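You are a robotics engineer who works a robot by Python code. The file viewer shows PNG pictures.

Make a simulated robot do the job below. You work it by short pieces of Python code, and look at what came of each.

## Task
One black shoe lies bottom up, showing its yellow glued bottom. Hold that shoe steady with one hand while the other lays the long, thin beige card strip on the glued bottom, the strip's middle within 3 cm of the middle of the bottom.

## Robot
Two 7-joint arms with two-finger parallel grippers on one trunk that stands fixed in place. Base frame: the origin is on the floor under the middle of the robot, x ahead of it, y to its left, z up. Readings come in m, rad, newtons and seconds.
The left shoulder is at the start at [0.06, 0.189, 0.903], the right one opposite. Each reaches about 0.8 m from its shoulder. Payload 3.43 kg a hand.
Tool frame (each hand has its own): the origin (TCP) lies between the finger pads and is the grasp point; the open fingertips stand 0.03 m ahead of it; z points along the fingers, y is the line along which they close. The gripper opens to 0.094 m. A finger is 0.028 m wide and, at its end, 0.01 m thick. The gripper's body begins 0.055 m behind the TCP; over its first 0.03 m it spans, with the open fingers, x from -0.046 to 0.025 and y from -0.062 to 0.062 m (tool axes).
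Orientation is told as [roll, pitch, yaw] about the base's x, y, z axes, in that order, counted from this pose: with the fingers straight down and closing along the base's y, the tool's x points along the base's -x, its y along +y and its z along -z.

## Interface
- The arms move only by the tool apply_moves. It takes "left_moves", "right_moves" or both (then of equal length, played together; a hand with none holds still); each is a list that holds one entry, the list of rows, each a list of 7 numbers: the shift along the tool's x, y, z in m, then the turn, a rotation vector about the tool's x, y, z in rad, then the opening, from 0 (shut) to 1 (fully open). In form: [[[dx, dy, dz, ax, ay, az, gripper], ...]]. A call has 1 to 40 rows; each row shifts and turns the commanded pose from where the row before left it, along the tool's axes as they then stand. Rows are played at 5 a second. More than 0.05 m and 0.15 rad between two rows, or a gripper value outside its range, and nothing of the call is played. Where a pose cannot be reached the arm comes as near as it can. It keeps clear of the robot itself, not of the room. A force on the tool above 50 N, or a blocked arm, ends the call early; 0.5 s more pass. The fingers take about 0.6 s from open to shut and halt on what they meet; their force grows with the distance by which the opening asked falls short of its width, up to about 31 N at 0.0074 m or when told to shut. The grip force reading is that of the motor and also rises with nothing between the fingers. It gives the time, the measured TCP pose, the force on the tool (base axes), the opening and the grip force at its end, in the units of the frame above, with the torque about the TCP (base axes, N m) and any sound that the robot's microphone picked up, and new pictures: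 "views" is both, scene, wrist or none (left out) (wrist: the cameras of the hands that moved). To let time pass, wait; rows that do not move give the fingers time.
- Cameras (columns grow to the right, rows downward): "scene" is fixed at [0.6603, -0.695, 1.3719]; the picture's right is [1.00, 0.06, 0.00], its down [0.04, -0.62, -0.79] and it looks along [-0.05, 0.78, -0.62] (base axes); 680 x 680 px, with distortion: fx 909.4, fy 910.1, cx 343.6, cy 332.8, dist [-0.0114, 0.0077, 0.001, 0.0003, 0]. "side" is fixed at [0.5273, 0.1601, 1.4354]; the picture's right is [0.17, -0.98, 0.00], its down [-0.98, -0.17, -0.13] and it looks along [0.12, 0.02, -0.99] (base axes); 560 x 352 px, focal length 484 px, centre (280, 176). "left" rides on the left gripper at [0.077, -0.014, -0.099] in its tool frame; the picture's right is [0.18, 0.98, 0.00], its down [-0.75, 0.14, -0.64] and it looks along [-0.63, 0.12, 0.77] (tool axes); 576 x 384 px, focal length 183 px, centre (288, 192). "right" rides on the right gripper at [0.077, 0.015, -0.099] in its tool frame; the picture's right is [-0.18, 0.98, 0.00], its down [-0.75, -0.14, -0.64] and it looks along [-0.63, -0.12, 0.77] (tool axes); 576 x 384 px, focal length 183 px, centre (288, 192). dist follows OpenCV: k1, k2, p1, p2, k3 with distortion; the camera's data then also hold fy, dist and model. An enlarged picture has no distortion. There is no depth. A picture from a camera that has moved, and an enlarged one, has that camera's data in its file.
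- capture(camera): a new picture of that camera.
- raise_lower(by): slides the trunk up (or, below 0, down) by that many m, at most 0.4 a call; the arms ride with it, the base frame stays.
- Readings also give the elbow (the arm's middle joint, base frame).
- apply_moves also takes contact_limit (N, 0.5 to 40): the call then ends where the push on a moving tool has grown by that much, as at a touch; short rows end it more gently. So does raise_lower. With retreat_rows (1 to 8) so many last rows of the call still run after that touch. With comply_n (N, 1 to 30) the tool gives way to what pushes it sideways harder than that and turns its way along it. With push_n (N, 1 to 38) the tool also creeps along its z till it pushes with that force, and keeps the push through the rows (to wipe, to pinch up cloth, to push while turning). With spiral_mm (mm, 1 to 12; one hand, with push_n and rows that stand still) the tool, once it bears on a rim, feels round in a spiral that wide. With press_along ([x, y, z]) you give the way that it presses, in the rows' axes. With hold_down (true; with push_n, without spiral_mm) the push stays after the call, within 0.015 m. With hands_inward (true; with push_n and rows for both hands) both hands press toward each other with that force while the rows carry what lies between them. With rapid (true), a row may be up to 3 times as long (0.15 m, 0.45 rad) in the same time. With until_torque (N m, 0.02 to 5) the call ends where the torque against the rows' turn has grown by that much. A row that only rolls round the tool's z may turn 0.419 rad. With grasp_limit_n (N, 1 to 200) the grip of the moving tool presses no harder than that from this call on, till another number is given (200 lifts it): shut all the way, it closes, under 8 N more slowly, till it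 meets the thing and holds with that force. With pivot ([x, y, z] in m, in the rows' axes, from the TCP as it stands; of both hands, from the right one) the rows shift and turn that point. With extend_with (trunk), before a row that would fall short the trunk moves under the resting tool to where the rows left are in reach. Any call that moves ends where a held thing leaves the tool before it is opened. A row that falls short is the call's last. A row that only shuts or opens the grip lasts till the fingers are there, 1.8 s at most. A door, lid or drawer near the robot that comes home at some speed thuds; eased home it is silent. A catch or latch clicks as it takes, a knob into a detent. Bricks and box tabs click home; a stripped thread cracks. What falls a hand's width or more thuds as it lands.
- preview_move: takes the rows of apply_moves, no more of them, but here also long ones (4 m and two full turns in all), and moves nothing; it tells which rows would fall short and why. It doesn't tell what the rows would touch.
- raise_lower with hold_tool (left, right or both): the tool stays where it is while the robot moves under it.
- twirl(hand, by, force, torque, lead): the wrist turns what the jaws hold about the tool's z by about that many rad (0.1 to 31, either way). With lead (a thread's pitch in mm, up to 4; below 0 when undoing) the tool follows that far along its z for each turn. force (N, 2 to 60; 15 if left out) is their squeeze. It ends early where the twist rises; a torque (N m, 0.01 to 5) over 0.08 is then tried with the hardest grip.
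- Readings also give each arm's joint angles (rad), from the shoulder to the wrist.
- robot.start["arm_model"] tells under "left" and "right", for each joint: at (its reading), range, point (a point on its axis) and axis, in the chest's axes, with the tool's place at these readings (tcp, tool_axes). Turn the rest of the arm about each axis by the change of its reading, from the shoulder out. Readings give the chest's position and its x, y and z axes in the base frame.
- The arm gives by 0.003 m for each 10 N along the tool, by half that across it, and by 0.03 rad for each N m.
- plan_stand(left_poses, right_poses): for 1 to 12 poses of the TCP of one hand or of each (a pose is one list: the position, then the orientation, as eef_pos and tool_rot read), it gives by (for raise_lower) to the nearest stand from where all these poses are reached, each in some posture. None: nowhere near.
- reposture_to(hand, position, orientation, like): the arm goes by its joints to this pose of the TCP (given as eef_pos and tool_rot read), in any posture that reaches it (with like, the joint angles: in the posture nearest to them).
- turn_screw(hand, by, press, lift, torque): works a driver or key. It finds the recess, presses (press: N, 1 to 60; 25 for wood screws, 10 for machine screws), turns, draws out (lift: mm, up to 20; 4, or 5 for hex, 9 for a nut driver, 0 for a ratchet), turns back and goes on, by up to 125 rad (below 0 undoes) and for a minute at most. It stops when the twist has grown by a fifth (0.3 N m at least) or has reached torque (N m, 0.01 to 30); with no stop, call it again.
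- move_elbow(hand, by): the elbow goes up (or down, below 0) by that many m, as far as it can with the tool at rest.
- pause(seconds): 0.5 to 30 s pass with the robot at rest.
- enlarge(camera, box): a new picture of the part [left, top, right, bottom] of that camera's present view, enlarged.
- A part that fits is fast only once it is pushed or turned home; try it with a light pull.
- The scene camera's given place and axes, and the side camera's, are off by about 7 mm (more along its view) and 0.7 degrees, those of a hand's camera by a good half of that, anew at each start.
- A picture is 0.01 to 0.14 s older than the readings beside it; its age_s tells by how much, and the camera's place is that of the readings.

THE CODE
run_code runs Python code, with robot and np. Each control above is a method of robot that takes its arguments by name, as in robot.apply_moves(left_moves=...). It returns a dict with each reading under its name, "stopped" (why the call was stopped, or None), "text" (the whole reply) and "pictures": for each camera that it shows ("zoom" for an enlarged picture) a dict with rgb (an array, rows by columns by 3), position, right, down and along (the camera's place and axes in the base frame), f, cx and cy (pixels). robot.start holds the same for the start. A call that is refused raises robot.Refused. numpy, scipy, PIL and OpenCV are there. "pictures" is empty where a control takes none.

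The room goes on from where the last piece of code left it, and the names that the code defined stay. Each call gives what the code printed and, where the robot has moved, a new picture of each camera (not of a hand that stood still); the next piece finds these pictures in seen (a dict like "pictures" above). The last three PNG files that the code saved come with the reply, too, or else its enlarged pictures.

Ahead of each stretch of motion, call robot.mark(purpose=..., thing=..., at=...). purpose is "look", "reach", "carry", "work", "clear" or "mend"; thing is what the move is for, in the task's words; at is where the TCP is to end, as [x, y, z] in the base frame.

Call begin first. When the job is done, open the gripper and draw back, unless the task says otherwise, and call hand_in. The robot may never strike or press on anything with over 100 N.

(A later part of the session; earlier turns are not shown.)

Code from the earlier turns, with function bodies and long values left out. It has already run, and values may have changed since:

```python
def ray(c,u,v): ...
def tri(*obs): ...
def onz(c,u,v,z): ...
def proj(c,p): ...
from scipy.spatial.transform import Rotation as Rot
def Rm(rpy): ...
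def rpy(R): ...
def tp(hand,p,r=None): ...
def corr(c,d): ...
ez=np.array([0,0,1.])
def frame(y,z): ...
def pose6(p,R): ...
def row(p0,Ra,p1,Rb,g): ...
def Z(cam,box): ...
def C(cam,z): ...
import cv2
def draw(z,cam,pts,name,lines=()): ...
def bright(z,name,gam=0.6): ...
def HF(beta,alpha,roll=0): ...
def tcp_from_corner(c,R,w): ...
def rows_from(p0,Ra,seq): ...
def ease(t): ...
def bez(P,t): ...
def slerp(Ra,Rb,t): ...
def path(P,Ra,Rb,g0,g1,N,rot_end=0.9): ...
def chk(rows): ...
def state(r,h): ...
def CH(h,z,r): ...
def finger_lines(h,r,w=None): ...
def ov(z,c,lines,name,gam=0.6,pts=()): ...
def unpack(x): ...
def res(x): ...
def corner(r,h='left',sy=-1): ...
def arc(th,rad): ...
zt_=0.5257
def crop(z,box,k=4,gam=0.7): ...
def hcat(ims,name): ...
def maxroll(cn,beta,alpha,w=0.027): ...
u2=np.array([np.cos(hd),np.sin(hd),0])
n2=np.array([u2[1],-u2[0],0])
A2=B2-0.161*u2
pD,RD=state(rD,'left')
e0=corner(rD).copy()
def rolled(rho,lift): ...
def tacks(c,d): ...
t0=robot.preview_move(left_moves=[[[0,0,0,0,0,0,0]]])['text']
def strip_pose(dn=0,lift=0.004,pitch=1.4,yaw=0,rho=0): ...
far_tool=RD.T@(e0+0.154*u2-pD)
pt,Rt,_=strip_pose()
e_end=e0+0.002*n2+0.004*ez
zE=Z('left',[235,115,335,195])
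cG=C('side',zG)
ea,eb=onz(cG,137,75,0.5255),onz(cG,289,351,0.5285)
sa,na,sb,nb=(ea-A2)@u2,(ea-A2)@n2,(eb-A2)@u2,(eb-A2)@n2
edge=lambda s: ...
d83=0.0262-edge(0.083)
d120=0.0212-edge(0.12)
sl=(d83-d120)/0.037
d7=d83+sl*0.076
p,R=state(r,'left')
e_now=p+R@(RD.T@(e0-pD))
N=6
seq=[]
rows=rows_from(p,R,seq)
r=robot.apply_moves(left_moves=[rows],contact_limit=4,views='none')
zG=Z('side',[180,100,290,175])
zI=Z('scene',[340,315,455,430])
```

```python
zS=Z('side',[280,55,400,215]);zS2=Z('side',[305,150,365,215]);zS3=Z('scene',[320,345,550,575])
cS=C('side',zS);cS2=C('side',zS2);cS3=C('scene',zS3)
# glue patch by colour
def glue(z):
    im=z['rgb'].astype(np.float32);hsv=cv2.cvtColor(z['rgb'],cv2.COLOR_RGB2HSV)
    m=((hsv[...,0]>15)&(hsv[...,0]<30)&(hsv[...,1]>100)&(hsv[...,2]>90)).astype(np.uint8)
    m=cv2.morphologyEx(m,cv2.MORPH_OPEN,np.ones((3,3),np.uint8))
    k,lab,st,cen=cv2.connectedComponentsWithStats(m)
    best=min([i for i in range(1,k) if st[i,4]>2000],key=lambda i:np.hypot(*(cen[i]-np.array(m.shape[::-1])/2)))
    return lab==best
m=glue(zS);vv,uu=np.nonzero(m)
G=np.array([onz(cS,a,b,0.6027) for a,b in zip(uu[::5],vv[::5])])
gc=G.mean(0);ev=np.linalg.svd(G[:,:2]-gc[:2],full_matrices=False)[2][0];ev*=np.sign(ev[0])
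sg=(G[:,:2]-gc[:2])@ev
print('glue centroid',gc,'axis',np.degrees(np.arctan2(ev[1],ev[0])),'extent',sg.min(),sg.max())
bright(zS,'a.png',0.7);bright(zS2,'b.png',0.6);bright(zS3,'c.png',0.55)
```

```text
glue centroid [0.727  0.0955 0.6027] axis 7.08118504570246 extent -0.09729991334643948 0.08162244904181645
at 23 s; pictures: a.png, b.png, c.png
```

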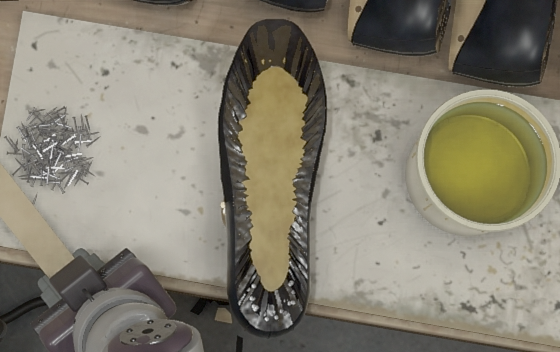

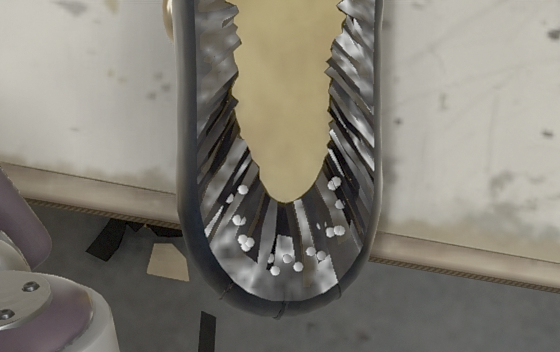

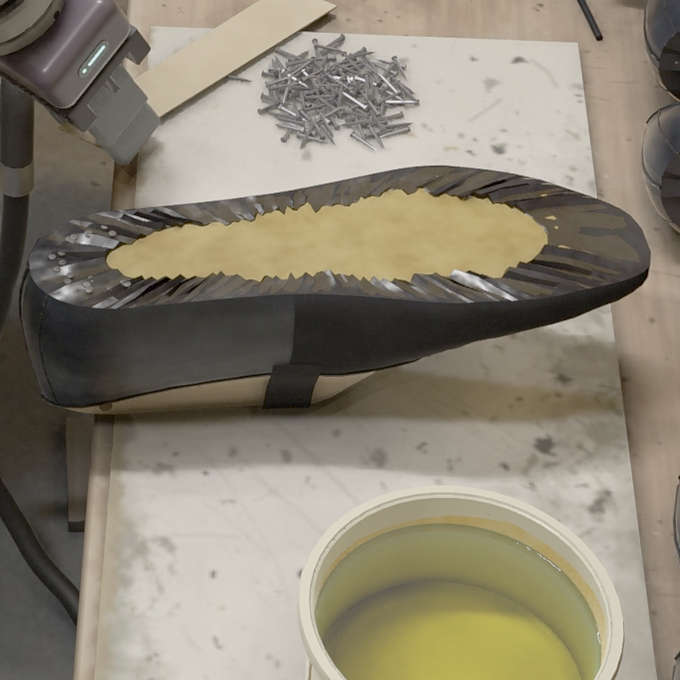

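```python
m3=glue(zS3)
def contour(m): 
    c=max(cv2.findContours(m.astype(np.uint8),cv2.RETR_EXTERNAL,cv2.CHAIN_APPROX_NONE)[0],key=len)[:,0,:];return c
c1=contour(m);c3=contour(m3)
from scipy.spatial import cKDTree
T3=cKDTree(c3)
us=np.array([ev[0],ev[1],0]);ns=np.array([us[1],-us[0],0])
P1_=np.array([onz(cS,a,b,0.6027) for a,b in c1]);s1=(P1_-gc)@us
zs_=np.arange(0.592,0.615,0.0005)
for s0 in np.arange(-0.09,0.08,0.02):
    idx=np.nonzero((s1>=s0-0.01)&(s1<s0+0.01))[0]
    err=[np.mean(T3.query([proj(cS3,onz(cS,*c1[i],z)) for i in idx])[0]**2) for z in zs_]
    print(round(s0,3),round(zs_[int(np.argmin(err))],4),round(min(err),1),'lateral',np.round([((P1_[idx]-gc)@ns).min(),((P1_[idx]-gc)@ns).max()],4))
toe=onz(cS,276,18,0.594);heel=onz(cS2,282,318,0.585);heel_b=onz(cS2,284,300,0.602)
print('toe',toe,'heel back',heel,heel_b,'middle',(toe+heel)/2,(toe+heel_b)/2)
for a,b in(((177,200),(381,200)),((176,100),(382,100))):
    pa,pb=onz(cS2,*a,0.585),onz(cS2,*b,0.585);print(pa,pb,(pa+pb)/2,np.linalg.norm(pa-pb),np.degrees(np.arctan2(*(pa-pb)[[1,0]]))-90)
```

```text
-0.09 0.6025 6.0 lateral [-0.0102  0.0134]
-0.07 0.6035 1.6 lateral [-0.0148  0.0141]
-0.05 0.604 2.4 lateral [-0.0147  0.0177]
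-0.03 0.6045 2.0 lateral [-0.0202  0.0182]
-0.01 0.606 1.8 lateral [-0.0212  0.0197]
0.01 0.607 2.0 lateral [-0.0263  0.0247]
0.03 0.6075 0.8 lateral [-0.0273  0.0247]
0.05 0.608 1.6 lateral [-0.0224  0.0253]
0.07 0.6065 2.3 lateral [-0.0198  0.0228]
toe [0.8518 0.1108 0.594 ] heel back [0.5931 0.0745 0.585 ] [0.5975 0.0765 0.602 ] middle [0.7224 0.0927 0.5895] [0.7246 0.0937 0.598 ]
[0.6252 0.1141 0.585 ] [0.6363 0.0487 0.585 ] [0.6307 0.0814 0.585 ] 0.06625836613590287 9.695889759942418
[0.6575 0.1196 0.585 ] [0.6688 0.0533 0.585 ] [0.6632 0.0865 0.585 ] 0.06723333705900864 9.689599892812865
at 23 s; pictures: none, as the robot has not moved
```

```python
fa,fb=onz(cG,74,124,zt_),onz(cG,130,77,zt_);Bf=(fa+fb)/2
ea,eb=onz(cG,280,351,zt_),onz(cG,201,351,zt_)
hdg=np.mean([np.arctan2(*(fb-ea)[[1,0]]),np.arctan2(*(fa-eb)[[1,0]])]);ug=np.array([np.cos(hdg),np.sin(hdg),0])
cen=Bf-0.0805*ug;cen[2]=0.5245      # centre of the strip's underside at the grip
cen_tool=RD.T@(cen-pD);print(np.degrees(hdg),cen,cen_tool)
tgt=np.array([0.7245,0.0952,0.6085]);HD=np.radians(7.3)
Rp=Rot.from_rotvec((HD-hdg)*ez).as_matrix()@RD
pp=tgt-Rp@cen_tool;print('left TCP at laying',pp,rpy(Rp))
pL,RL=state(r,'left');pR,RR=state(r,'right')
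hov=pp+[0,0,0.028]
Rh=HF(9.5,87);ph=np.array([0.632,0.0816,0.578]);zh_=Rh[:,2]
N=24
seqL=[];seqR=[]
for i in range(1,N+1):
    t=i/N;tl=ease(min(1,t/0.92))
    seqL.append((bez([pL,pL+[0,0,0.11],pL+[0.0,-0.02,0.14],hov+[0,0.05,0.03],hov],tl),slerp(RL,Rp,ease(np.clip((t-0.15)/0.72,0,1))),0))
    tr=ease(t)
    seqR.append((bez([pR,pR+[0.02,0.0,-0.10],np.array([0.44,0.04,0.58]),ph-0.14*zh_,ph-0.08*zh_,ph],tr),slerp(RR,Rh,ease(min(1,t/0.7))),1))
rowsL=rows_from(pL,RL,seqL);rowsR=rows_from(pR,RR,seqR);print(chk(rowsL),chk(rowsR))
def box(lo,hi,k=5):
    g=np.stack(np.meshgrid(*[np.linspace(a,b,k) for a,b in zip(lo,hi)]),-1).reshape(-1,3);return g
def hand_pts(w,h):
    sy=-0.014 if h=='left' else 0.015
    L=[box([-.014,s*w/2,-.055],[.014,s*(w/2+.018),.03]) for s in(1,-1)]
    L+=[box([-.025,-.062,-.115],[.025,.062,-.055],7),box([-.048,-.02,-.125],[-.025,.02,-.065]),box([.065,sy-.016,-.13],[.102,sy+.016,-.088]),box([-.04,-.04,-.245],[.04,.04,-.115],7)]
    return np.vstack(L)
HL=hand_pts(0.027,'left');HR=hand_pts(0.094,'right')
shoe=np.array([[0.594,0.0755,0]])+np.array([[s*us[0]+t*ns[0],s*us[1]+t*ns[1],z] for s in np.linspace(0.01,0.25,25) for t in np.linspace(-.033,.033,5) for z in(0.55,0.58,0.604)])
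TS=cKDTree(shoe)
for i,((a,Ra,_),(b,Rb,_)) in enumerate(zip(seqL,seqR)):
    PL=a+HL@Ra.T;PR=b+HR@Rb.T;q=Rh.T@(b-ph)
    print(i+1,a,b,'hands',round(cKDTree(PL).query(PR)[0].min(),3),'L-shoe',round(TS.query(PL)[0].min(),3),'R-shoe',round(TS.query(PR)[0].min(),3),'off axis',np.round(q,3),'far z',round((a+Ra@far_tool)[2],3))
print('at laying',cKDTree(pp+HL@Rp.T).query(ph+HR@Rh.T)[0].min())
print(robot.preview_move(left_moves=[rows_from(pL,RL,seqL+[(pp,Rp,0)])],right_moves=[rows_from(pR,RR,seqR+[seqR[-1]])])['text'])
```

```text
39.085321139027776 [0.6558 0.3049 0.5245] [-0.0512  0.0014  0.0639]
left TCP at laying [0.6482 0.0827 0.6355] [ 0.007  -0.559   0.1382]
(24, np.float64(0.015602954623618862), np.float64(0.06118737990620764)) (24, np.float64(0.024462685944373154), np.float64(0.13623922992734416))
1 [0.6131 0.2357 0.5594] [ 0.4123 -0.0348  0.7892] hands 0.12 L-shoe 0.038 R-shoe 0.239 off axis [-0.199 -0.079 -0.247] far z 0.528
2 [0.6131 0.2356 0.5667] [ 0.4137 -0.0345  0.7818] hands 0.117 L-shoe 0.041 R-shoe 0.233 off axis [-0.191 -0.079 -0.245] far z 0.535
3 [0.6131 0.2354 0.5778] [ 0.4159 -0.0335  0.7701] hands 0.116 L-shoe 0.044 R-shoe 0.224 off axis [-0.18  -0.078 -0.242] far z 0.546
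4 [0.6132 0.2347 0.5914] [ 0.4188 -0.0312  0.7545] hands 0.115 L-shoe 0.049 R-shoe 0.211 off axis [-0.164 -0.076 -0.238] far z 0.56
5 [0.6134 0.2333 0.6065] [ 0.4223 -0.0271  0.7358] hands 0.114 L-shoe 0.056 R-shoe 0.197 off axis [-0.146 -0.073 -0.233] far z 0.575
6 [0.6138 0.2309 0.6219] [ 0.4265 -0.021   0.7149] hands 0.095 L-shoe 0.066 R-shoe 0.182 off axis [-0.125 -0.067 -0.227] far z 0.59
7 [0.6147 0.227  0.6367] [ 0.4316 -0.0131  0.693 ] hands 0.083 L-shoe 0.076 R-shoe 0.167 off axis [-0.104 -0.06  -0.219] far z 0.605
8 [0.616  0.2215 0.6501] [ 0.4378 -0.0036  0.6713] hands 0.082 L-shoe 0.085 R-shoe 0.152 off axis [-0.082 -0.052 -0.21 ] far z 0.619
9 [0.618  0.2141 0.6615] [0.4455 0.0068 0.651 ] hands 0.081 L-shoe 0.08 R-shoe 0.138 off axis [-0.063 -0.043 -0.2  ] far z 0.631
10 [0.6206 0.2047 0.6707] [0.4547 0.0175 0.633 ] hands 0.082 L-shoe 0.074 R-shoe 0.124 off axis [-0.045 -0.034 -0.188] far z 0.64
11 [0.6239 0.1934 0.6774] [0.4657 0.0279 0.618 ] hands 0.087 L-shoe 0.067 R-shoe 0.111 off axis [-0.031 -0.025 -0.175] far z 0.648
12 [0.6277 0.1805 0.6818] [0.4784 0.0375 0.606 ] hands 0.092 L-shoe 0.06 R-shoe 0.097 off axis [-0.02  -0.018 -0.16 ] far z 0.652
13 [0.6317 0.1666 0.6839] [0.4927 0.046  0.5971] hands 0.098 L-shoe 0.053 R-shoe 0.083 off axis [-0.012 -0.012 -0.144] far z 0.655
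14 [0.6357 0.1521 0.6841] [0.5083 0.0532 0.5908] hands 0.092 L-shoe 0.048 R-shoe 0.068 off axis [-0.006 -0.008 -0.127] far z 0.656
15 [0.6395 0.1379 0.6827] [0.5247 0.0592 0.5867] hands 0.085 L-shoe 0.046 R-shoe 0.052 off axis [-0.003 -0.004 -0.11 ] far z 0.654
16 [0.6426 0.1244 0.68  ] [0.5416 0.0641 0.584 ] hands 0.077 L-shoe 0.043 R-shoe 0.036 off axis [-0.001 -0.002 -0.092] far z 0.652
17 [0.645  0.1123 0.6767] [0.5585 0.0682 0.5823] hands 0.068 L-shoe 0.04 R-shoe 0.021 off axis [-0.    -0.001 -0.075] far z 0.649
18 [0.6467 0.102  0.673 ] [0.5748 0.0716 0.5811] hands 0.062 L-shoe 0.036 R-shoe 0.014 off axis [-0.    -0.    -0.058] far z 0.646
19 [0.6477 0.0938 0.6694] [0.5901 0.0744 0.5802] hands 0.056 L-shoe 0.032 R-shoe 0.014 off axis [ 0.    -0.    -0.043] far z 0.642
20 [0.6481 0.0878 0.6664] [0.6038 0.0768 0.5795] hands 0.048 L-shoe 0.029 R-shoe 0.013 off axis [ 0.    -0.    -0.029] far z 0.639
21 [0.6482 0.0841 0.6643] [0.6154 0.0788 0.5789] hands 0.043 L-shoe 0.027 R-shoe 0.013 off axis [ 0.    -0.    -0.017] far z 0.637
22 [0.6482 0.0827 0.6635] [0.6243 0.0803 0.5784] hands 0.042 L-shoe 0.027 R-shoe 0.012 off axis [ 0.    -0.    -0.008] far z 0.637
23 [0.6482 0.0827 0.6635] [0.63   0.0813 0.5781] hands 0.043 L-shoe 0.027 R-shoe 0.012 off axis [ 0.    -0.    -0.002] far z 0.637
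24 [0.6482 0.0827 0.6635] [0.632  0.0816 0.578 ] hands 0.043 L-shoe 0.027 R-shoe 0.012 off axis [0. 0. 0.] far z 0.637
at laying 0.020401171331388933
right hand would fall short: row 13, 14, 15 (row 13: joint 3, 6 at its end (1 is at the shoulder); short by 0.018 m and 0.105 rad; another posture of the arm reaches the last pose; with extend_with the robot looks for a place from which the rows are in reach)
at 23 s; pictures: scene, side
```

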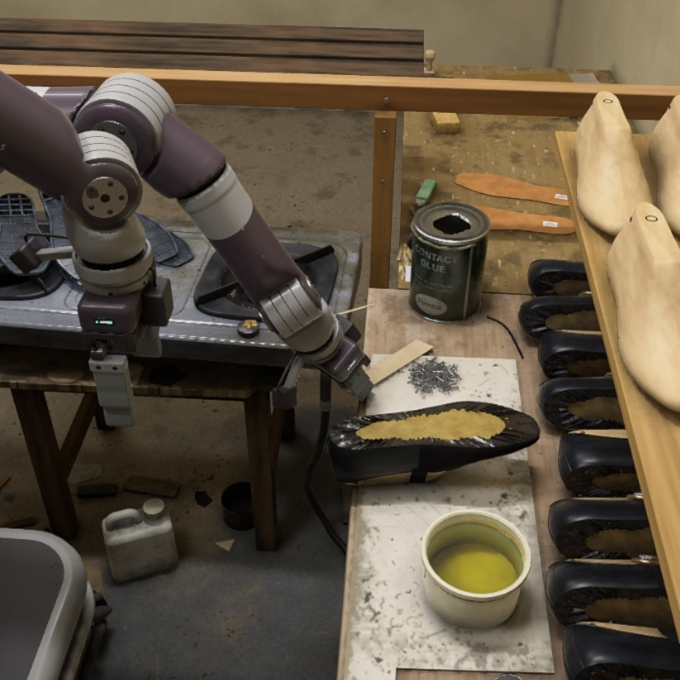

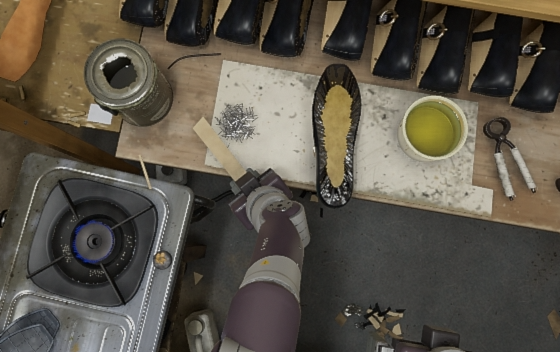

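```python
Rh=HF(9.5,88);ph=np.array([0.632,0.0816,0.577]);zh_=Rh[:,2]
def plan(N=24,rend=0.85,P2=(0.48,0.04,0.60)):
    seqL=[];seqR=[]
    for i in range(1,N+1):
        t=i/N;tl=ease(min(1,t/0.96))
        seqL.append((bez([pL,pL+[0,0,0.11],pL+[0.0,-0.02,0.14],hov+[0,0.05,0.03],hov],tl),slerp(RL,Rp,ease(np.clip((t-0.15)/0.75,0,1))),0))
        seqR.append((bez([pR,pR+[0.03,0.0,-0.10],np.array(P2),ph-0.12*zh_,ph-0.07*zh_,ph],ease(t)),slerp(RR,Rh,ease(min(1,t/rend))),1))
    return seqL,seqR
seqL,seqR=plan()
rowsL=rows_from(pL,RL,seqL);rowsR=rows_from(pR,RR,seqR);print(chk(rowsL),chk(rowsR))
for i,((a,Ra,_),(b,Rb,_)) in enumerate(zip(seqL,seqR)):
    PL=a+HL@Ra.T;PR=b+HR@Rb.T;q=Rh.T@(b-ph)
    if i>5:print(i+1,b,'hands',round(cKDTree(PL).query(PR)[0].min(),3),'L-shoe',round(TS.query(PL)[0].min(),3),'R-shoe',round(TS.query(PR)[0].min(),3),'off axis',np.round(q,3),round(np.degrees(Rot.from_matrix(Rb.T@Rh).magnitude())))
print('at laying',cKDTree(pp+HL@Rp.T).query(ph+HR@Rh.T)[0].min())
print(robot.preview_move(left_moves=[rows_from(pL,RL,seqL+[(pp,Rp,0)])],right_moves=[rows_from(pR,RR,seqR+[seqR[-1]])])['text'])
```

```text
(24, np.float64(0.014929986133766242), np.float64(0.05879107001093588)) (24, np.float64(0.024638257494805797), np.float64(0.11343039878544174))
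7 [ 0.4453 -0.0129  0.697 ] hands 0.075 L-shoe 0.073 R-shoe 0.156 off axis [-0.113 -0.062 -0.204] 64
8 [ 0.4547 -0.0032  0.6764] hands 0.07 L-shoe 0.083 R-shoe 0.138 off axis [-0.093 -0.054 -0.192] 58
9 [0.4649 0.0074 0.6567] hands 0.068 L-shoe 0.083 R-shoe 0.12 off axis [-0.074 -0.046 -0.18 ] 52
10 [0.476  0.0183 0.6389] hands 0.065 L-shoe 0.077 R-shoe 0.104 off axis [-0.056 -0.037 -0.166] 46
11 [0.4877 0.029  0.6234] hands 0.067 L-shoe 0.07 R-shoe 0.088 off axis [-0.041 -0.028 -0.152] 39
12 [0.5002 0.0388 0.6105] hands 0.066 L-shoe 0.063 R-shoe 0.074 off axis [-0.029 -0.02  -0.138] 33
13 [0.5132 0.0474 0.6003] hands 0.063 L-shoe 0.056 R-shoe 0.061 off axis [-0.019 -0.014 -0.124] 26
14 [0.5267 0.0547 0.5927] hands 0.061 L-shoe 0.05 R-shoe 0.047 off axis [-0.012 -0.009 -0.109] 21
15 [0.5406 0.0608 0.5872] hands 0.061 L-shoe 0.047 R-shoe 0.035 off axis [-0.007 -0.005 -0.094] 15
16 [0.5548 0.0656 0.5835] hands 0.061 L-shoe 0.045 R-shoe 0.023 off axis [-0.004 -0.003 -0.079] 11
17 [0.5689 0.0695 0.581 ] hands 0.062 L-shoe 0.042 R-shoe 0.014 off axis [-0.002 -0.001 -0.064] 7
18 [0.5827 0.0727 0.5795] hands 0.063 L-shoe 0.039 R-shoe 0.014 off axis [-0.001 -0.001 -0.05 ] 3
19 [0.5957 0.0753 0.5786] hands 0.056 L-shoe 0.035 R-shoe 0.014 off axis [-0.    -0.    -0.037] 1
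20 [0.6075 0.0774 0.5779] hands 0.049 L-shoe 0.032 R-shoe 0.014 off axis [-0.    -0.    -0.025] 0
21 [0.6175 0.0792 0.5775] hands 0.045 L-shoe 0.029 R-shoe 0.013 off axis [-0.    -0.    -0.015] 0
22 [0.6253 0.0805 0.5772] hands 0.044 L-shoe 0.027 R-shoe 0.013 off axis [-0.    -0.    -0.007] 0
23 [0.6303 0.0813 0.5771] hands 0.044 L-shoe 0.027 R-shoe 0.012 off axis [-0.    -0.    -0.002] 0
24 [0.632  0.0816 0.577 ] hands 0.043 L-shoe 0.027 R-shoe 0.012 off axis [0. 0. 0.] 0
at laying 0.020976295137162152
every row is in reach
at 23 s; pictures: scene, side
```

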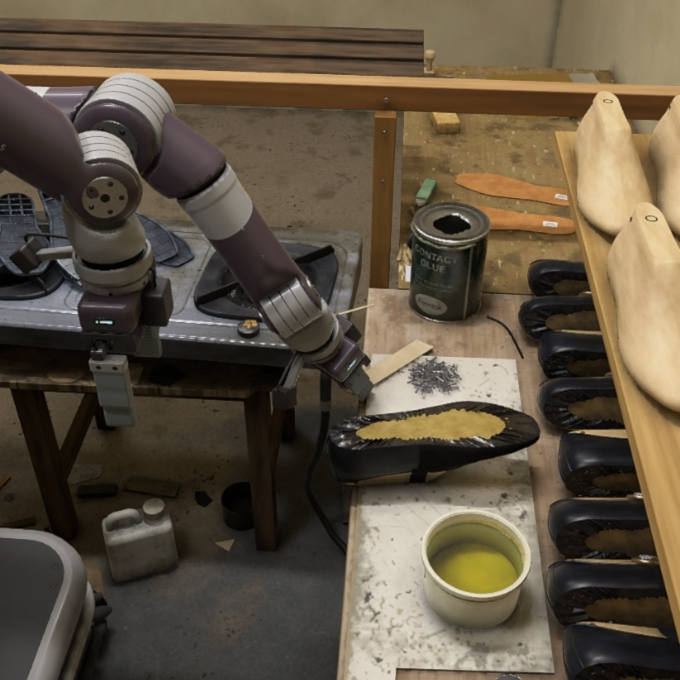

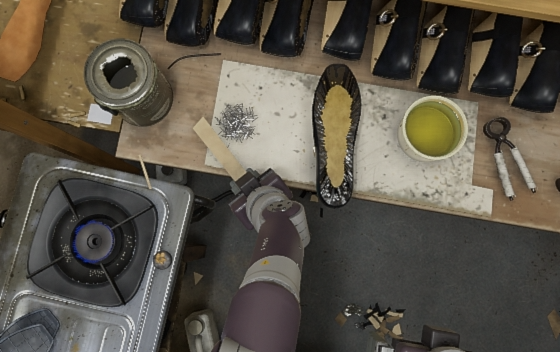

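```python
def probe(seqR):
    out=[]
    for al in(94,100,110,120):
        ex=[(ph,HF(9.5,88+(al-88)*k),1) for k in(.33,.66,1)]
        t=robot.preview_move(left_moves=[rows_from(pL,RL,seqL+[seqL[-1]]*3)],right_moves=[rows_from(pR,RR,seqR+ex)])['text']
        out.append((al,t[:130]))
    return out
for o in probe(seqR):print(o)
# variant: lean along the arm's own plane while the wrist passes its straight position
def planR2(N=24,rend=0.85):
    out=[]
    for i in range(1,N+1):
        t=i/N;p_=seqR[i-1][0];k=ease(min(1,t/rend));al=88*k
        az=np.degrees(np.arctan2(p_[1]+0.189,p_[0]-0.06))
        b=ease(np.clip((al-35)/(82-35),0,1));hd_=az*(1-b)+9.5*b
        yaw=9.5*k
        Rq=HF(hd_,al)@Rot.from_rotvec([0,0,np.radians(hd_-yaw)*(1-b)]).as_matrix()
        out.append((p_,Rq,1))
    return out
seqR2=planR2();print(chk(rows_from(pR,RR,seqR2)),[round(np.degrees(Rot.from_matrix(q[1].T@Rh).magnitude())) for q in seqR2])
for o in probe(seqR2):print(o)
```

```text
(94, 'every row is in reach')
(100, 'right hand would fall short: row 26, 27 (row 26: joint 4, 6 at its end (1 is at the shoulder); short by 0.002 m and 0.07 rad; anot')
(110, 'right hand would fall short: row 25, 26, 27 (row 25: joint 4, 6 at its end (1 is at the shoulder); short by 0.002 m and 0.07 rad; ')
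(120, 'right hand would fall short: row 25, 26, 27 (row 25: joint 4, 6 at its end (1 is at the shoulder); short by 0.003 m and 0.122 rad;')
(24, np.float64(0.024638257494805787), np.float64(0.13534013020839353)) [88, 86, 84, 80, 76, 71, 66, 60, 55, 49, 42, 34, 27, 21, 15, 11, 7, 3, 1, 0, 0, 0, 0, 0]
(94, 'every row is in reach')
(100, 'every row is in reach')
(110, "right hand would fall short: row 27 (row 27: the arm would meet the robot's body; short by 0.001 m and 0.105 rad; the last pose is")
(120, "right hand would fall short: row 26, 27 (row 26: the arm would meet the robot's body; short by 0.0 m and 0.105 rad; the last pose ")
at 23 s; pictures: scene, side
```

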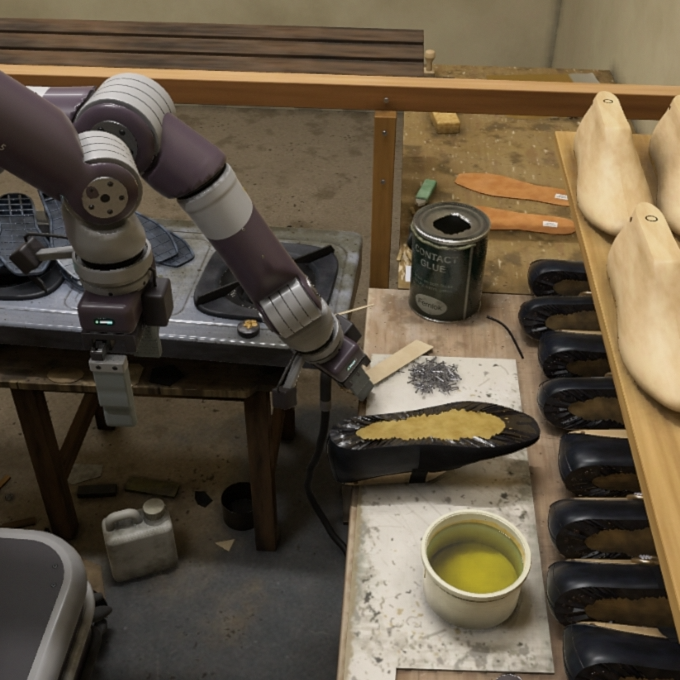

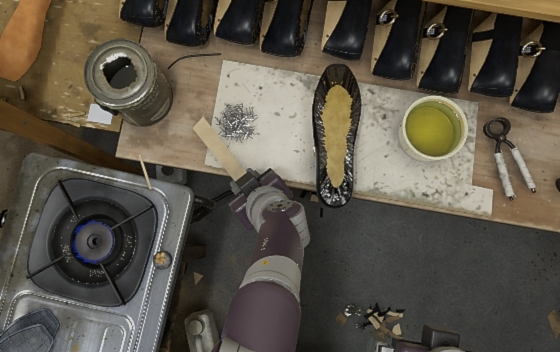

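```python
pre=ph-0.072*zh_+[0,0,0.002];ALP=82
def plan3(N=22):
    sL=[];sR=[]
    for i in range(1,N+1):
        t=i/N
        sL.append((bez([pL,pL+[0,0,0.11],pL+[0.0,-0.02,0.14],hov+[0,0.05,0.03],hov],ease(t)),slerp(RL,Rp,ease(np.clip((t-0.15)/0.8,0,1))),0))
        p_=bez([pR,pR+[0.03,0.0,-0.09],np.array([0.48,0.04,0.60]),pre-0.03*zh_,pre],ease(t))
        k=ease(t);al=ALP*k
        az=np.degrees(np.arctan2(p_[1]+0.189,p_[0]-0.06))
        b=ease(np.clip((al-35)/(ALP-35),0,1));hd_=az*(1-b)+9.5*b
        sR.append((p_,HF(hd_,al)@Rot.from_rotvec([0,0,np.radians(hd_-9.5*k)*(1-b)]).as_matrix(),1))
    return sL,sR
seqL,seqR=plan3()
rowsL=rows_from(pL,RL,seqL);rowsR=rows_from(pR,RR,seqR);print(chk(rowsL),chk(rowsR))
cl=np.array([[cKDTree(a+HL@Ra.T).query(b+HR@Rb.T)[0].min(),TS.query(a+HL@Ra.T)[0].min(),TS.query(b+HR@Rb.T)[0].min()] for (a,Ra,_),(b,Rb,_) in zip(seqL,seqR)]);print(cl.min(0))
ex=[(pre+(ph-pre)*k,HF(9.5,ALP+(88-ALP)*k),1) for k in(.33,.66,1)]
pv=robot.preview_move(left_moves=[rows_from(pL,RL,seqL+[seqL[-1]]*3)],right_moves=[rows_from(pR,RR,seqR+ex)])['text'];print(pv)
print(robot.preview_move(left_moves=[rows_from(pL,RL,seqL+[seqL[-1]]*5)],right_moves=[rows_from(pR,RR,seqR+ex+[(ph,HF(9.5,94),1),(ph,HF(9.5,100),1)])])['text'][:150])
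if 'every' in pv and cl.min()>0.015:
    robot.mark(purpose='carry',thing='beige card strip to over the glued bottom, while the right hand reaches for the black shoe',at=[float(v) for v in hov])
    r=robot.apply_moves(left_moves=[rowsL],right_moves=[rowsR],views='none')
    print(r['text']);rH=r
    for h,sq in(('left',seqL),('right',seqR)):
        p,R=state(r,h);print(h,p-sq[-1][0],Rot.from_matrix(R@sq[-1][1].T).as_rotvec())
    zJ=Z('right',[190,90,390,250]);zK=Z('scene',[270,300,550,580]);zG=Z('side',[180,100,290,175])
    bright(zJ,'a.png',0.6);bright(zK,'b.png',0.7);bright(zG,'c.png',0.8)
```

```text
(22, np.float64(0.015659775571240753), np.float64(0.060007442226498814)) (22, np.float64(0.0241423704368992), np.float64(0.11670270972048484))
[0.0474 0.0266 0.0184]
every row is in reach
every row is in reach
t: 28.0
left_eef_pos: [0.6469, 0.0835, 0.6634]
left_tool_rot: [0.006, -0.561, 0.138]
left_wrist_force: [-0.5, 0.1, -0.3]
left_ft_torque: [0.0, -0.01, 0.03]
left_opening: 0.0267
left_finger_force: 6.9
left_joint angles: [-0.251, 1.094, -0.07, 1.435, -0.939, 0.26, 1.257]
left_elbow: [0.3478, 0.1142, 1.0256]
right_eef_pos: [0.5596, 0.0709, 0.5827]
right_tool_rot: [0.002, -1.432, 0.164]
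right_wrist_force: [-0.4, 0.5, -0.9]
right_ft_torque: [0.0, 0.05, 0.05]
right_opening: 0.0938
right_finger_force: 0.1
right_joint angles: [-0.648, 1.204, 0.716, 1.021, 0.503, -1.257, -0.096]
right_elbow: [0.287, -0.017, 0.8687]
left joints allow a turn about the tool's z of: [4.189, -1.745]
right joints allow a turn about the tool's z of: [3.142, -2.967]
trunk travel left (down, up): [-0.475, 0.515]
chest position: [0.0007, 0.0001, 0.9008]
chest axes: [[1.0, 0.0, -0.0023], [0.0, 1.0, -0.0004], [0.0023, 0.0004, 1.0]]
left [-0.0013  0.0008 -0.0001] [-0.0006 -0.0021 -0.0008]
right [-0.0014  0.0012  0.0012] [ 0.0004 -0.0008  0.0002]
at 28 s; pictures: scene, right, left, side, a.png, b.png, c.png
```

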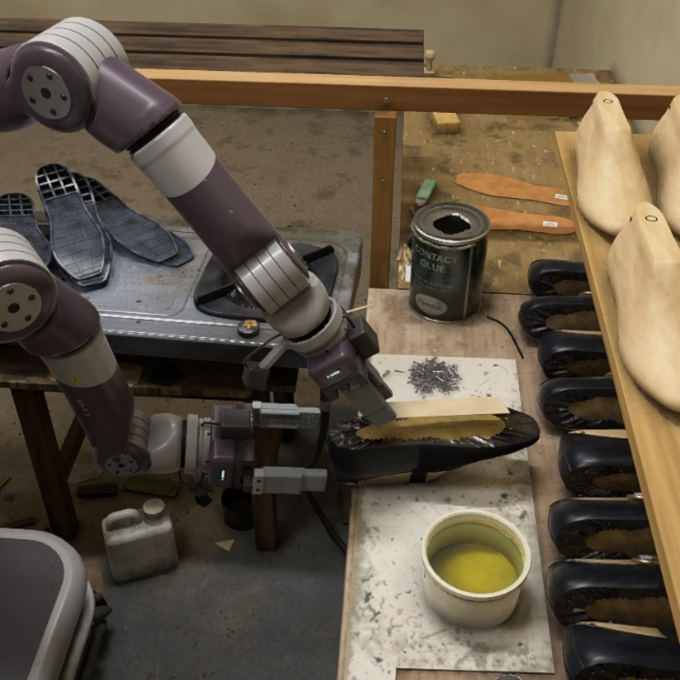

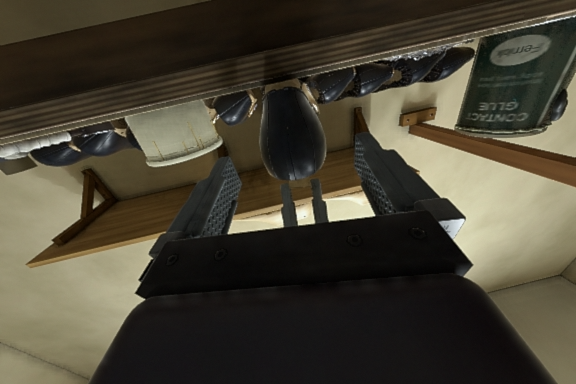

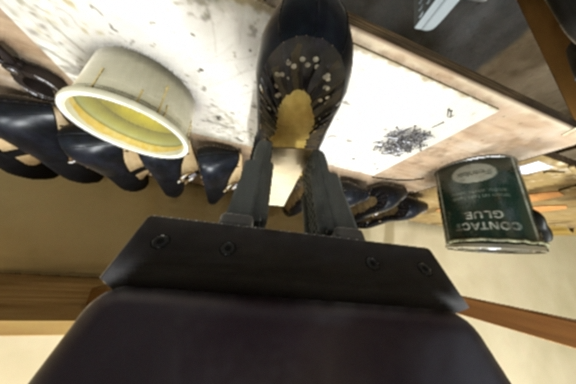

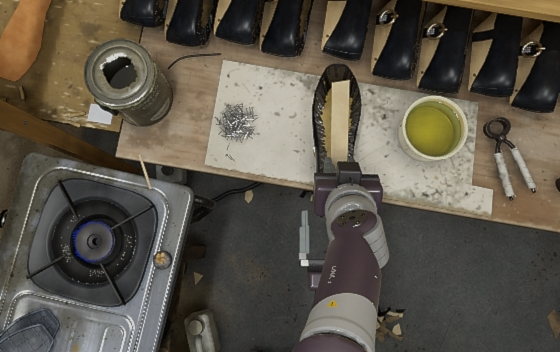

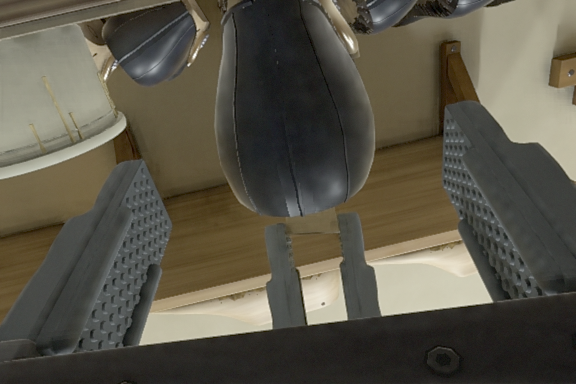

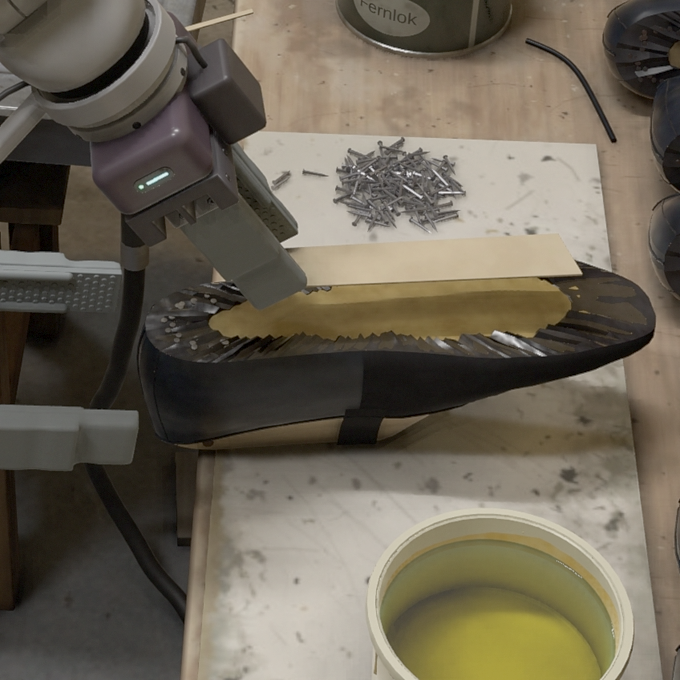

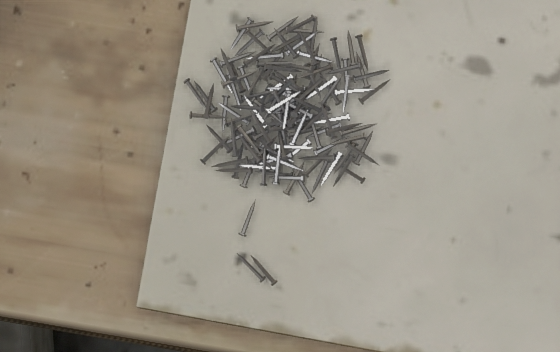

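```python
cJ=CH('right',zJ,rH);pRr,RRr=state(rH,'right')
def onplane(c,u_,v,p0,nn):
    o,d=ray(c,u_,v);return o+d*((p0-o)@nn)/(d@nn)
# fingertip corners as seen, in the tool frame
for uv in((141,160),(171,226),(446,104),(443,181)):
    q=RRr.T@(onplane(cJ,*uv,pRr+0.0287*RRr[:,2],RRr[:,2])-pRr);print(uv,q)
ah=np.radians(9.5);uh=np.array([np.cos(ah),np.sin(ah),0]);yh=np.array([-np.sin(ah),np.cos(ah),0])
for ds in(-0.01,0,0.01):
    a=onplane(cJ,215.5,125,ph+ds*uh,uh);b=onplane(cJ,375,135,ph+ds*uh,uh)
    print(ds,(a-ph)@yh,(b-ph)@yh,'mid',((a+b)/2-ph)@yh,'z',a[2],b[2])
print('seam',(onplane(cJ,296,200,ph-0.039*uh,uh)-ph)@yh,onplane(cJ,296,200,ph-0.039*uh,uh))
zS2=Z('side',[280,150,400,280]);ov(zS2,C('side',zS2),finger_lines('right',rH),'a.png')
zS3=Z('scene',[240,385,360,505]);ov(zS3,C('scene',zS3),finger_lines('right',rH),'b.png')
tacks(C('side',zG),{'A':((243,235),(255,199)),'B':((263,280),(239,254)),'C':((275,283),(251,256))})
```

```text
(141, 160) [ 0.0136 -0.0505  0.0287]
(171, 226) [-0.0139 -0.0504  0.0287]
(446, 104) [0.0143 0.0459 0.0287]
(443, 181) [-0.0128  0.0461  0.0287]
-0.01 -0.03088525266506942 0.03027557615832006 mid -0.0003048382533746831 z 0.5680983468228525 0.5831715699604906
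0 -0.03327806400897202 0.0314607709889418 mid -0.0009086465100151065 z 0.5707156458267797 0.5866706765934836
0.01 -0.03567087535287463 0.03264596581956354 mid -0.0015124547666555436 z 0.573332944830707 0.5901697832264766
seam -0.0026733983944183725 [0.594  0.0725 0.5918]
A [0.673  0.2886 0.5263] heading -7 turned -40 moved 0.011 s,n head 0.0844 0.0235 tip 0.0952 0.035
B [0.6562 0.2773 0.5263] heading 52 turned -19 moved 0.031 s,n head 0.0643 0.0214 tip 0.0787 0.0182
C [0.6558 0.2723 0.5263] heading 51 turned -19 moved 0.033 s,n head 0.0608 0.0249 tip 0.0756 0.022
at 28 s; pictures: a.png, b.png
```

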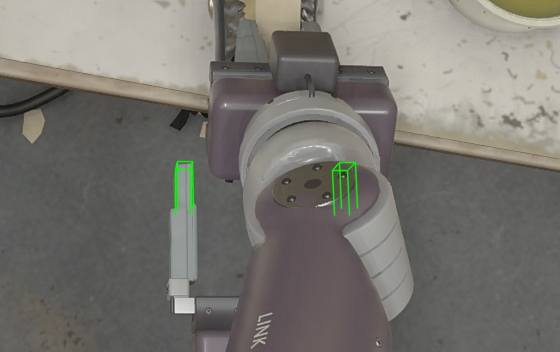

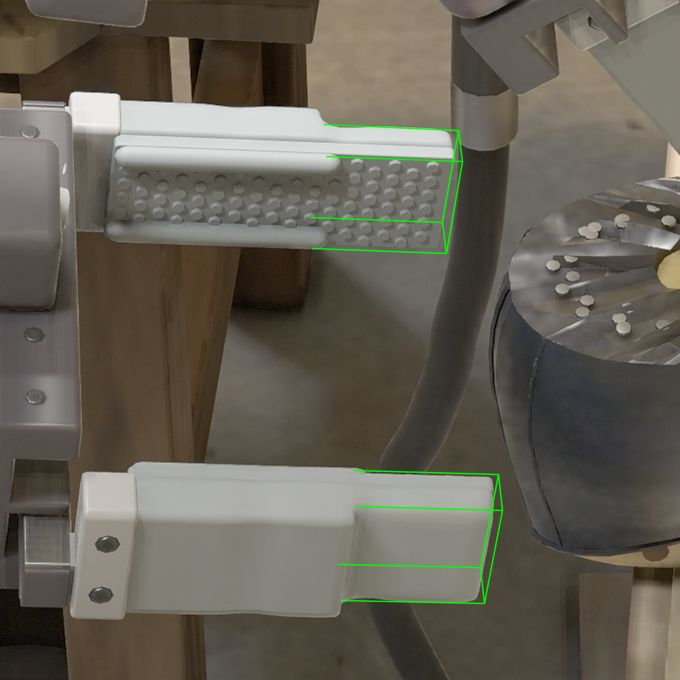

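```python
p,R=state(r,'right');N=8
seq=[(p+(ph-p)*ease(i/N),slerp(R,Rh,ease(min(1,i/N/0.7))),1+(0.080/0.094-1)*ease(np.clip((i/N-0.5)/0.5,0,1))) for i in range(1,N+1)]
rows=rows_from(p,R,seq);print(chk(rows),robot.preview_move(right_moves=[rows])['text'])
robot.mark(purpose='reach',thing='black shoe: hold its heel steady',at=[float(v) for v in ph])
r=robot.apply_moves(right_moves=[rows],views='none')
p,R=state(r,'right');print(r['stopped'],p-ph,Rot.from_matrix(R@Rh.T).as_rotvec(),r['right_wrist_force'],r['right_opening'])
lat=float((ph-p)@R[:,1]);print('lateral fix',lat)
if r['stopped'] is None and np.linalg.norm(p-ph)<0.004:
    r=robot.apply_moves(right_moves=[[[0,lat,0,0,0,0,0.072/0.094],[0,0,0,0,0,0,0]]],grasp_limit_n=14,views='none')
print(r['text']);rI=r
zK=Z('scene',[300,330,550,580]);zS=Z('side',[280,55,400,215]);zE=Z('left',[215,60,365,215])
bright(zK,'a.png',0.7);bright(zS,'b.png',0.7);bright(zE,'c.png',0.7)
```

```text
(8, np.float64(0.013477256922779169), np.float64(0.027212442458349688)) every row is in reach
None [ 0.      0.0002 -0.0004] [ 0.004   0.0003 -0.0019] [-0.4, 0.1, 0.2] 0.08
lateral fix -0.0001957064891757303
t: 30.9
left_eef_pos: [0.6469, 0.0835, 0.6635]
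left_tool_rot: [0.006, -0.561, 0.138]
left_wrist_force: [-0.2, -0.1, 0.3]
left_ft_torque: [0.01, -0.01, -0.02]
left_opening: 0.0267
left_finger_force: 6.5
left_joint angles: [-0.251, 1.093, -0.07, 1.435, -0.941, 0.26, 1.258]
left_elbow: [0.3467, 0.1179, 1.0301]
right_eef_pos: [0.6321, 0.0815, 0.5768]
right_tool_rot: [0.056, -1.533, 0.108]
right_wrist_force: [-0.1, 0.4, 0.7]
right_ft_torque: [0.01, -0.01, 0.02]
right_opening: 0.0688
right_finger_force: 11.7
right_joint angles: [-0.569, 1.511, 0.476, 0.703, 0.454, -1.124, -0.19]
right_elbow: [0.3025, -0.0318, 0.8158]
right joints allow a turn about the tool's z of: [3.316, -2.793]
trunk travel left (down, up): [-0.475, 0.515]
chest position: [0.0008, 0.0001, 0.9008]
chest axes: [[1.0, 0.0, -0.0024], [0.0, 1.0, -0.0004], [0.0024, 0.0004, 1.0]]
at 31 s; pictures: scene, right, side, a.png, b.png, c.png
```

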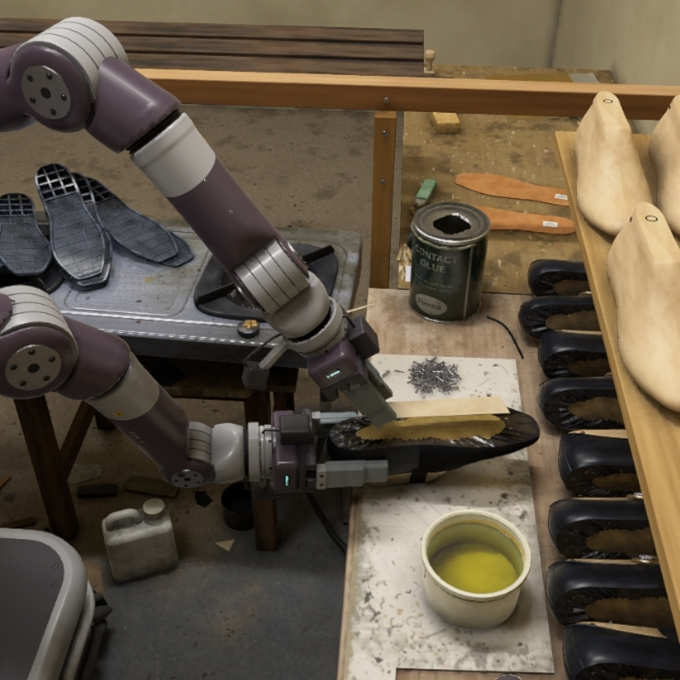

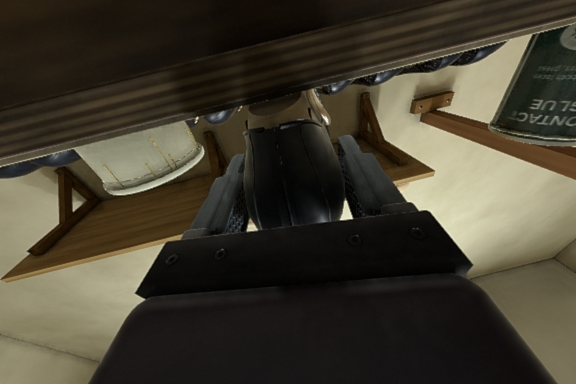

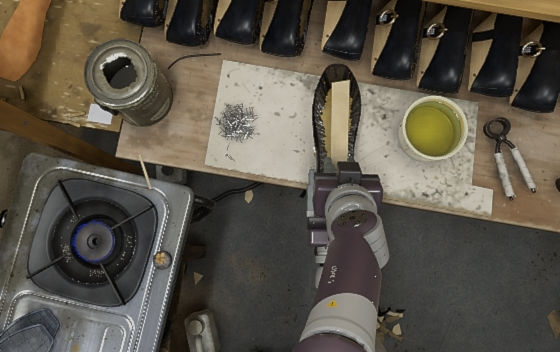

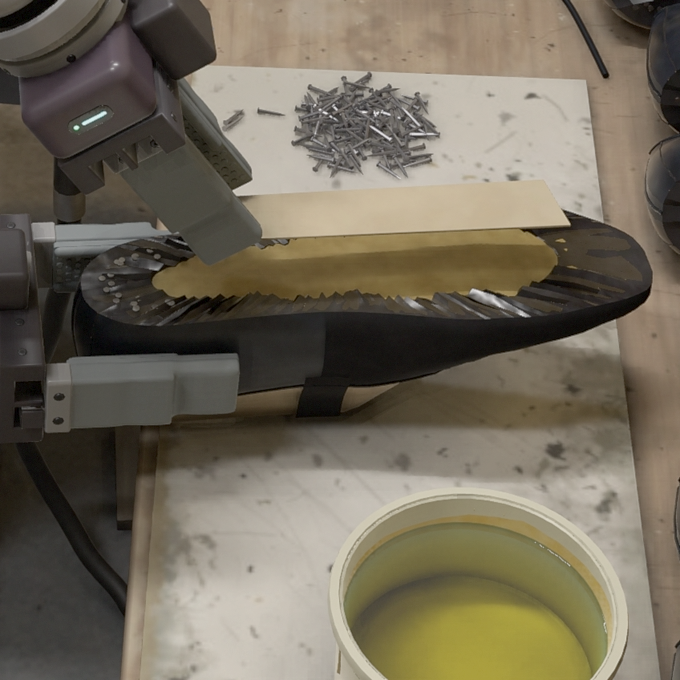

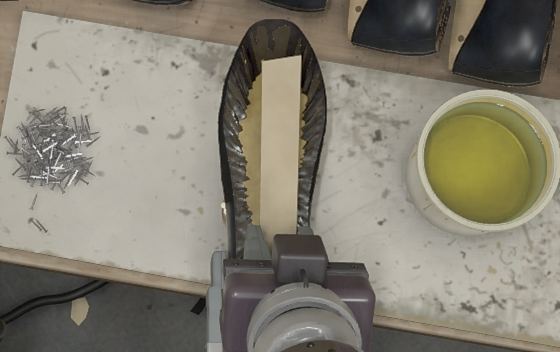

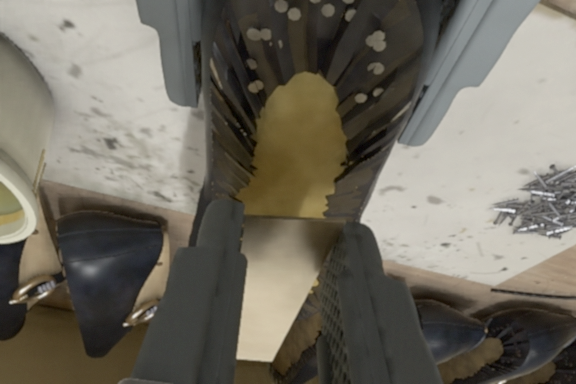

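```python
cS=C('side',zS);cK=C('scene',zK)
f1=tri((cS,261.5,61),(cK,546,181));f2=tri((cS,301,55),(cK,571,226));print(f1,f2)
pl_,Rl_=state(r,'left');print('expected centre',pl_+Rl_@cen_tool)
Fe=(f1[0]+f2[0])/2
a=onz(cS,260,225,0.637);b=onz(cS,297,232,0.637);print(a,b)
hs=np.mean([np.arctan2(*(f1[0]-a)[[1,0]]),np.arctan2(*(f2[0]-b)[[1,0]])]);uS=np.array([np.cos(hs),np.sin(hs),0])
cS_=Fe-0.0805*uS;print('heading',np.degrees(hs),'centre',cS_)
print('toe',onz(cS,276,18,0.594),'glue toe',onz(cK,559,257,0.605),'glue heel',onz(cK,151,279,0.602))
```

```text
(array([0.7991, 0.1191, 0.6378]), [0.0002, 0.0002]) (array([0.8082, 0.0899, 0.6389]), [0.0002, 0.0002])
expected centre [0.7233 0.0959 0.6367]
[0.6724 0.1002 0.637 ] [0.6718 0.0718 0.637 ]
heading 7.998661747022927 centre [0.7239 0.0933 0.6384]
toe [0.8518 0.1108 0.594 ] glue toe [0.8078 0.1058 0.605 ] glue heel [0.6276 0.0817 0.602 ]
at 31 s; pictures: none, as the robot has not moved
```

```python
p,R=state(r,'left')
steps=np.array([3,4.5,5,4.5,3.5,2.5,1.5,1,1,1,1,1,1,1,1])*1e-3
seq=[(p-ez*d+np.array([0.0005,0.0012,0])*min(1,d/0.015),R,0) for d in np.cumsum(steps)]
rows=rows_from(p,R,seq);print(robot.preview_move(left_moves=[rows])['text'])
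robot.mark(purpose='carry',thing='beige card strip: lay it on the glued bottom',at=[float(v) for v in p+[0.0005,0.0012,-0.028]])
r=robot.apply_moves(left_moves=[rows],contact_limit=1.5,views='none')
print(r['text']);rJ=r;print(corner(r),corner(r,sy=1))
zK=Z('scene',[345,345,525,525]);zS=Z('side',[280,55,400,215]);zE=Z('left',[215,85,365,215])
bright(zK,'a.png',0.7);bright(zS,'b.png',0.7);bright(zE,'c.png',0.7)
```

```text
every row is in reach
t: 34.0
left_eef_pos: [0.6487, 0.084, 0.6358]
left_tool_rot: [0.006, -0.561, 0.138]
left_wrist_force: [0.1, 0.4, 0.8]
left_ft_torque: [0.01, 0.02, -0.02]
left_opening: 0.0267
left_finger_force: 6.3
left_joint angles: [-0.248, 1.14, -0.026, 1.379, -1.051, 0.241, 1.37]
left_elbow: [0.3557, 0.1136, 1.0056]
right_eef_pos: [0.6321, 0.0815, 0.5768]
right_tool_rot: [0.057, -1.534, 0.106]
right_wrist_force: [0.4, -0.6, 0.7]
right_ft_torque: [0.02, -0.04, 0.01]
right_opening: 0.0688
right_finger_force: 12.2
right_joint angles: [-0.569, 1.511, 0.476, 0.703, 0.452, -1.124, -0.19]
right_elbow: [0.3025, -0.0318, 0.8158]
left joints allow a turn about the tool's z of: [4.363, -2.269]
trunk travel left (down, up): [-0.473, 0.517]
chest position: [0.0008, 0.0001, 0.9007]
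chest axes: [[1.0, 0.0, -0.0024], [0.0, 1.0, -0.0004], [0.0024, 0.0004, 1.0]]
stopped in row 13 (left hand): the force on the tool changed by as much as was asked; the commanded pose now lies on the row's line, as far along as the tool got
[0.6546 0.0715 0.6029] [0.6509 0.098  0.603 ]
at 34 s; pictures: scene, left, side, a.png, b.png, c.png
```

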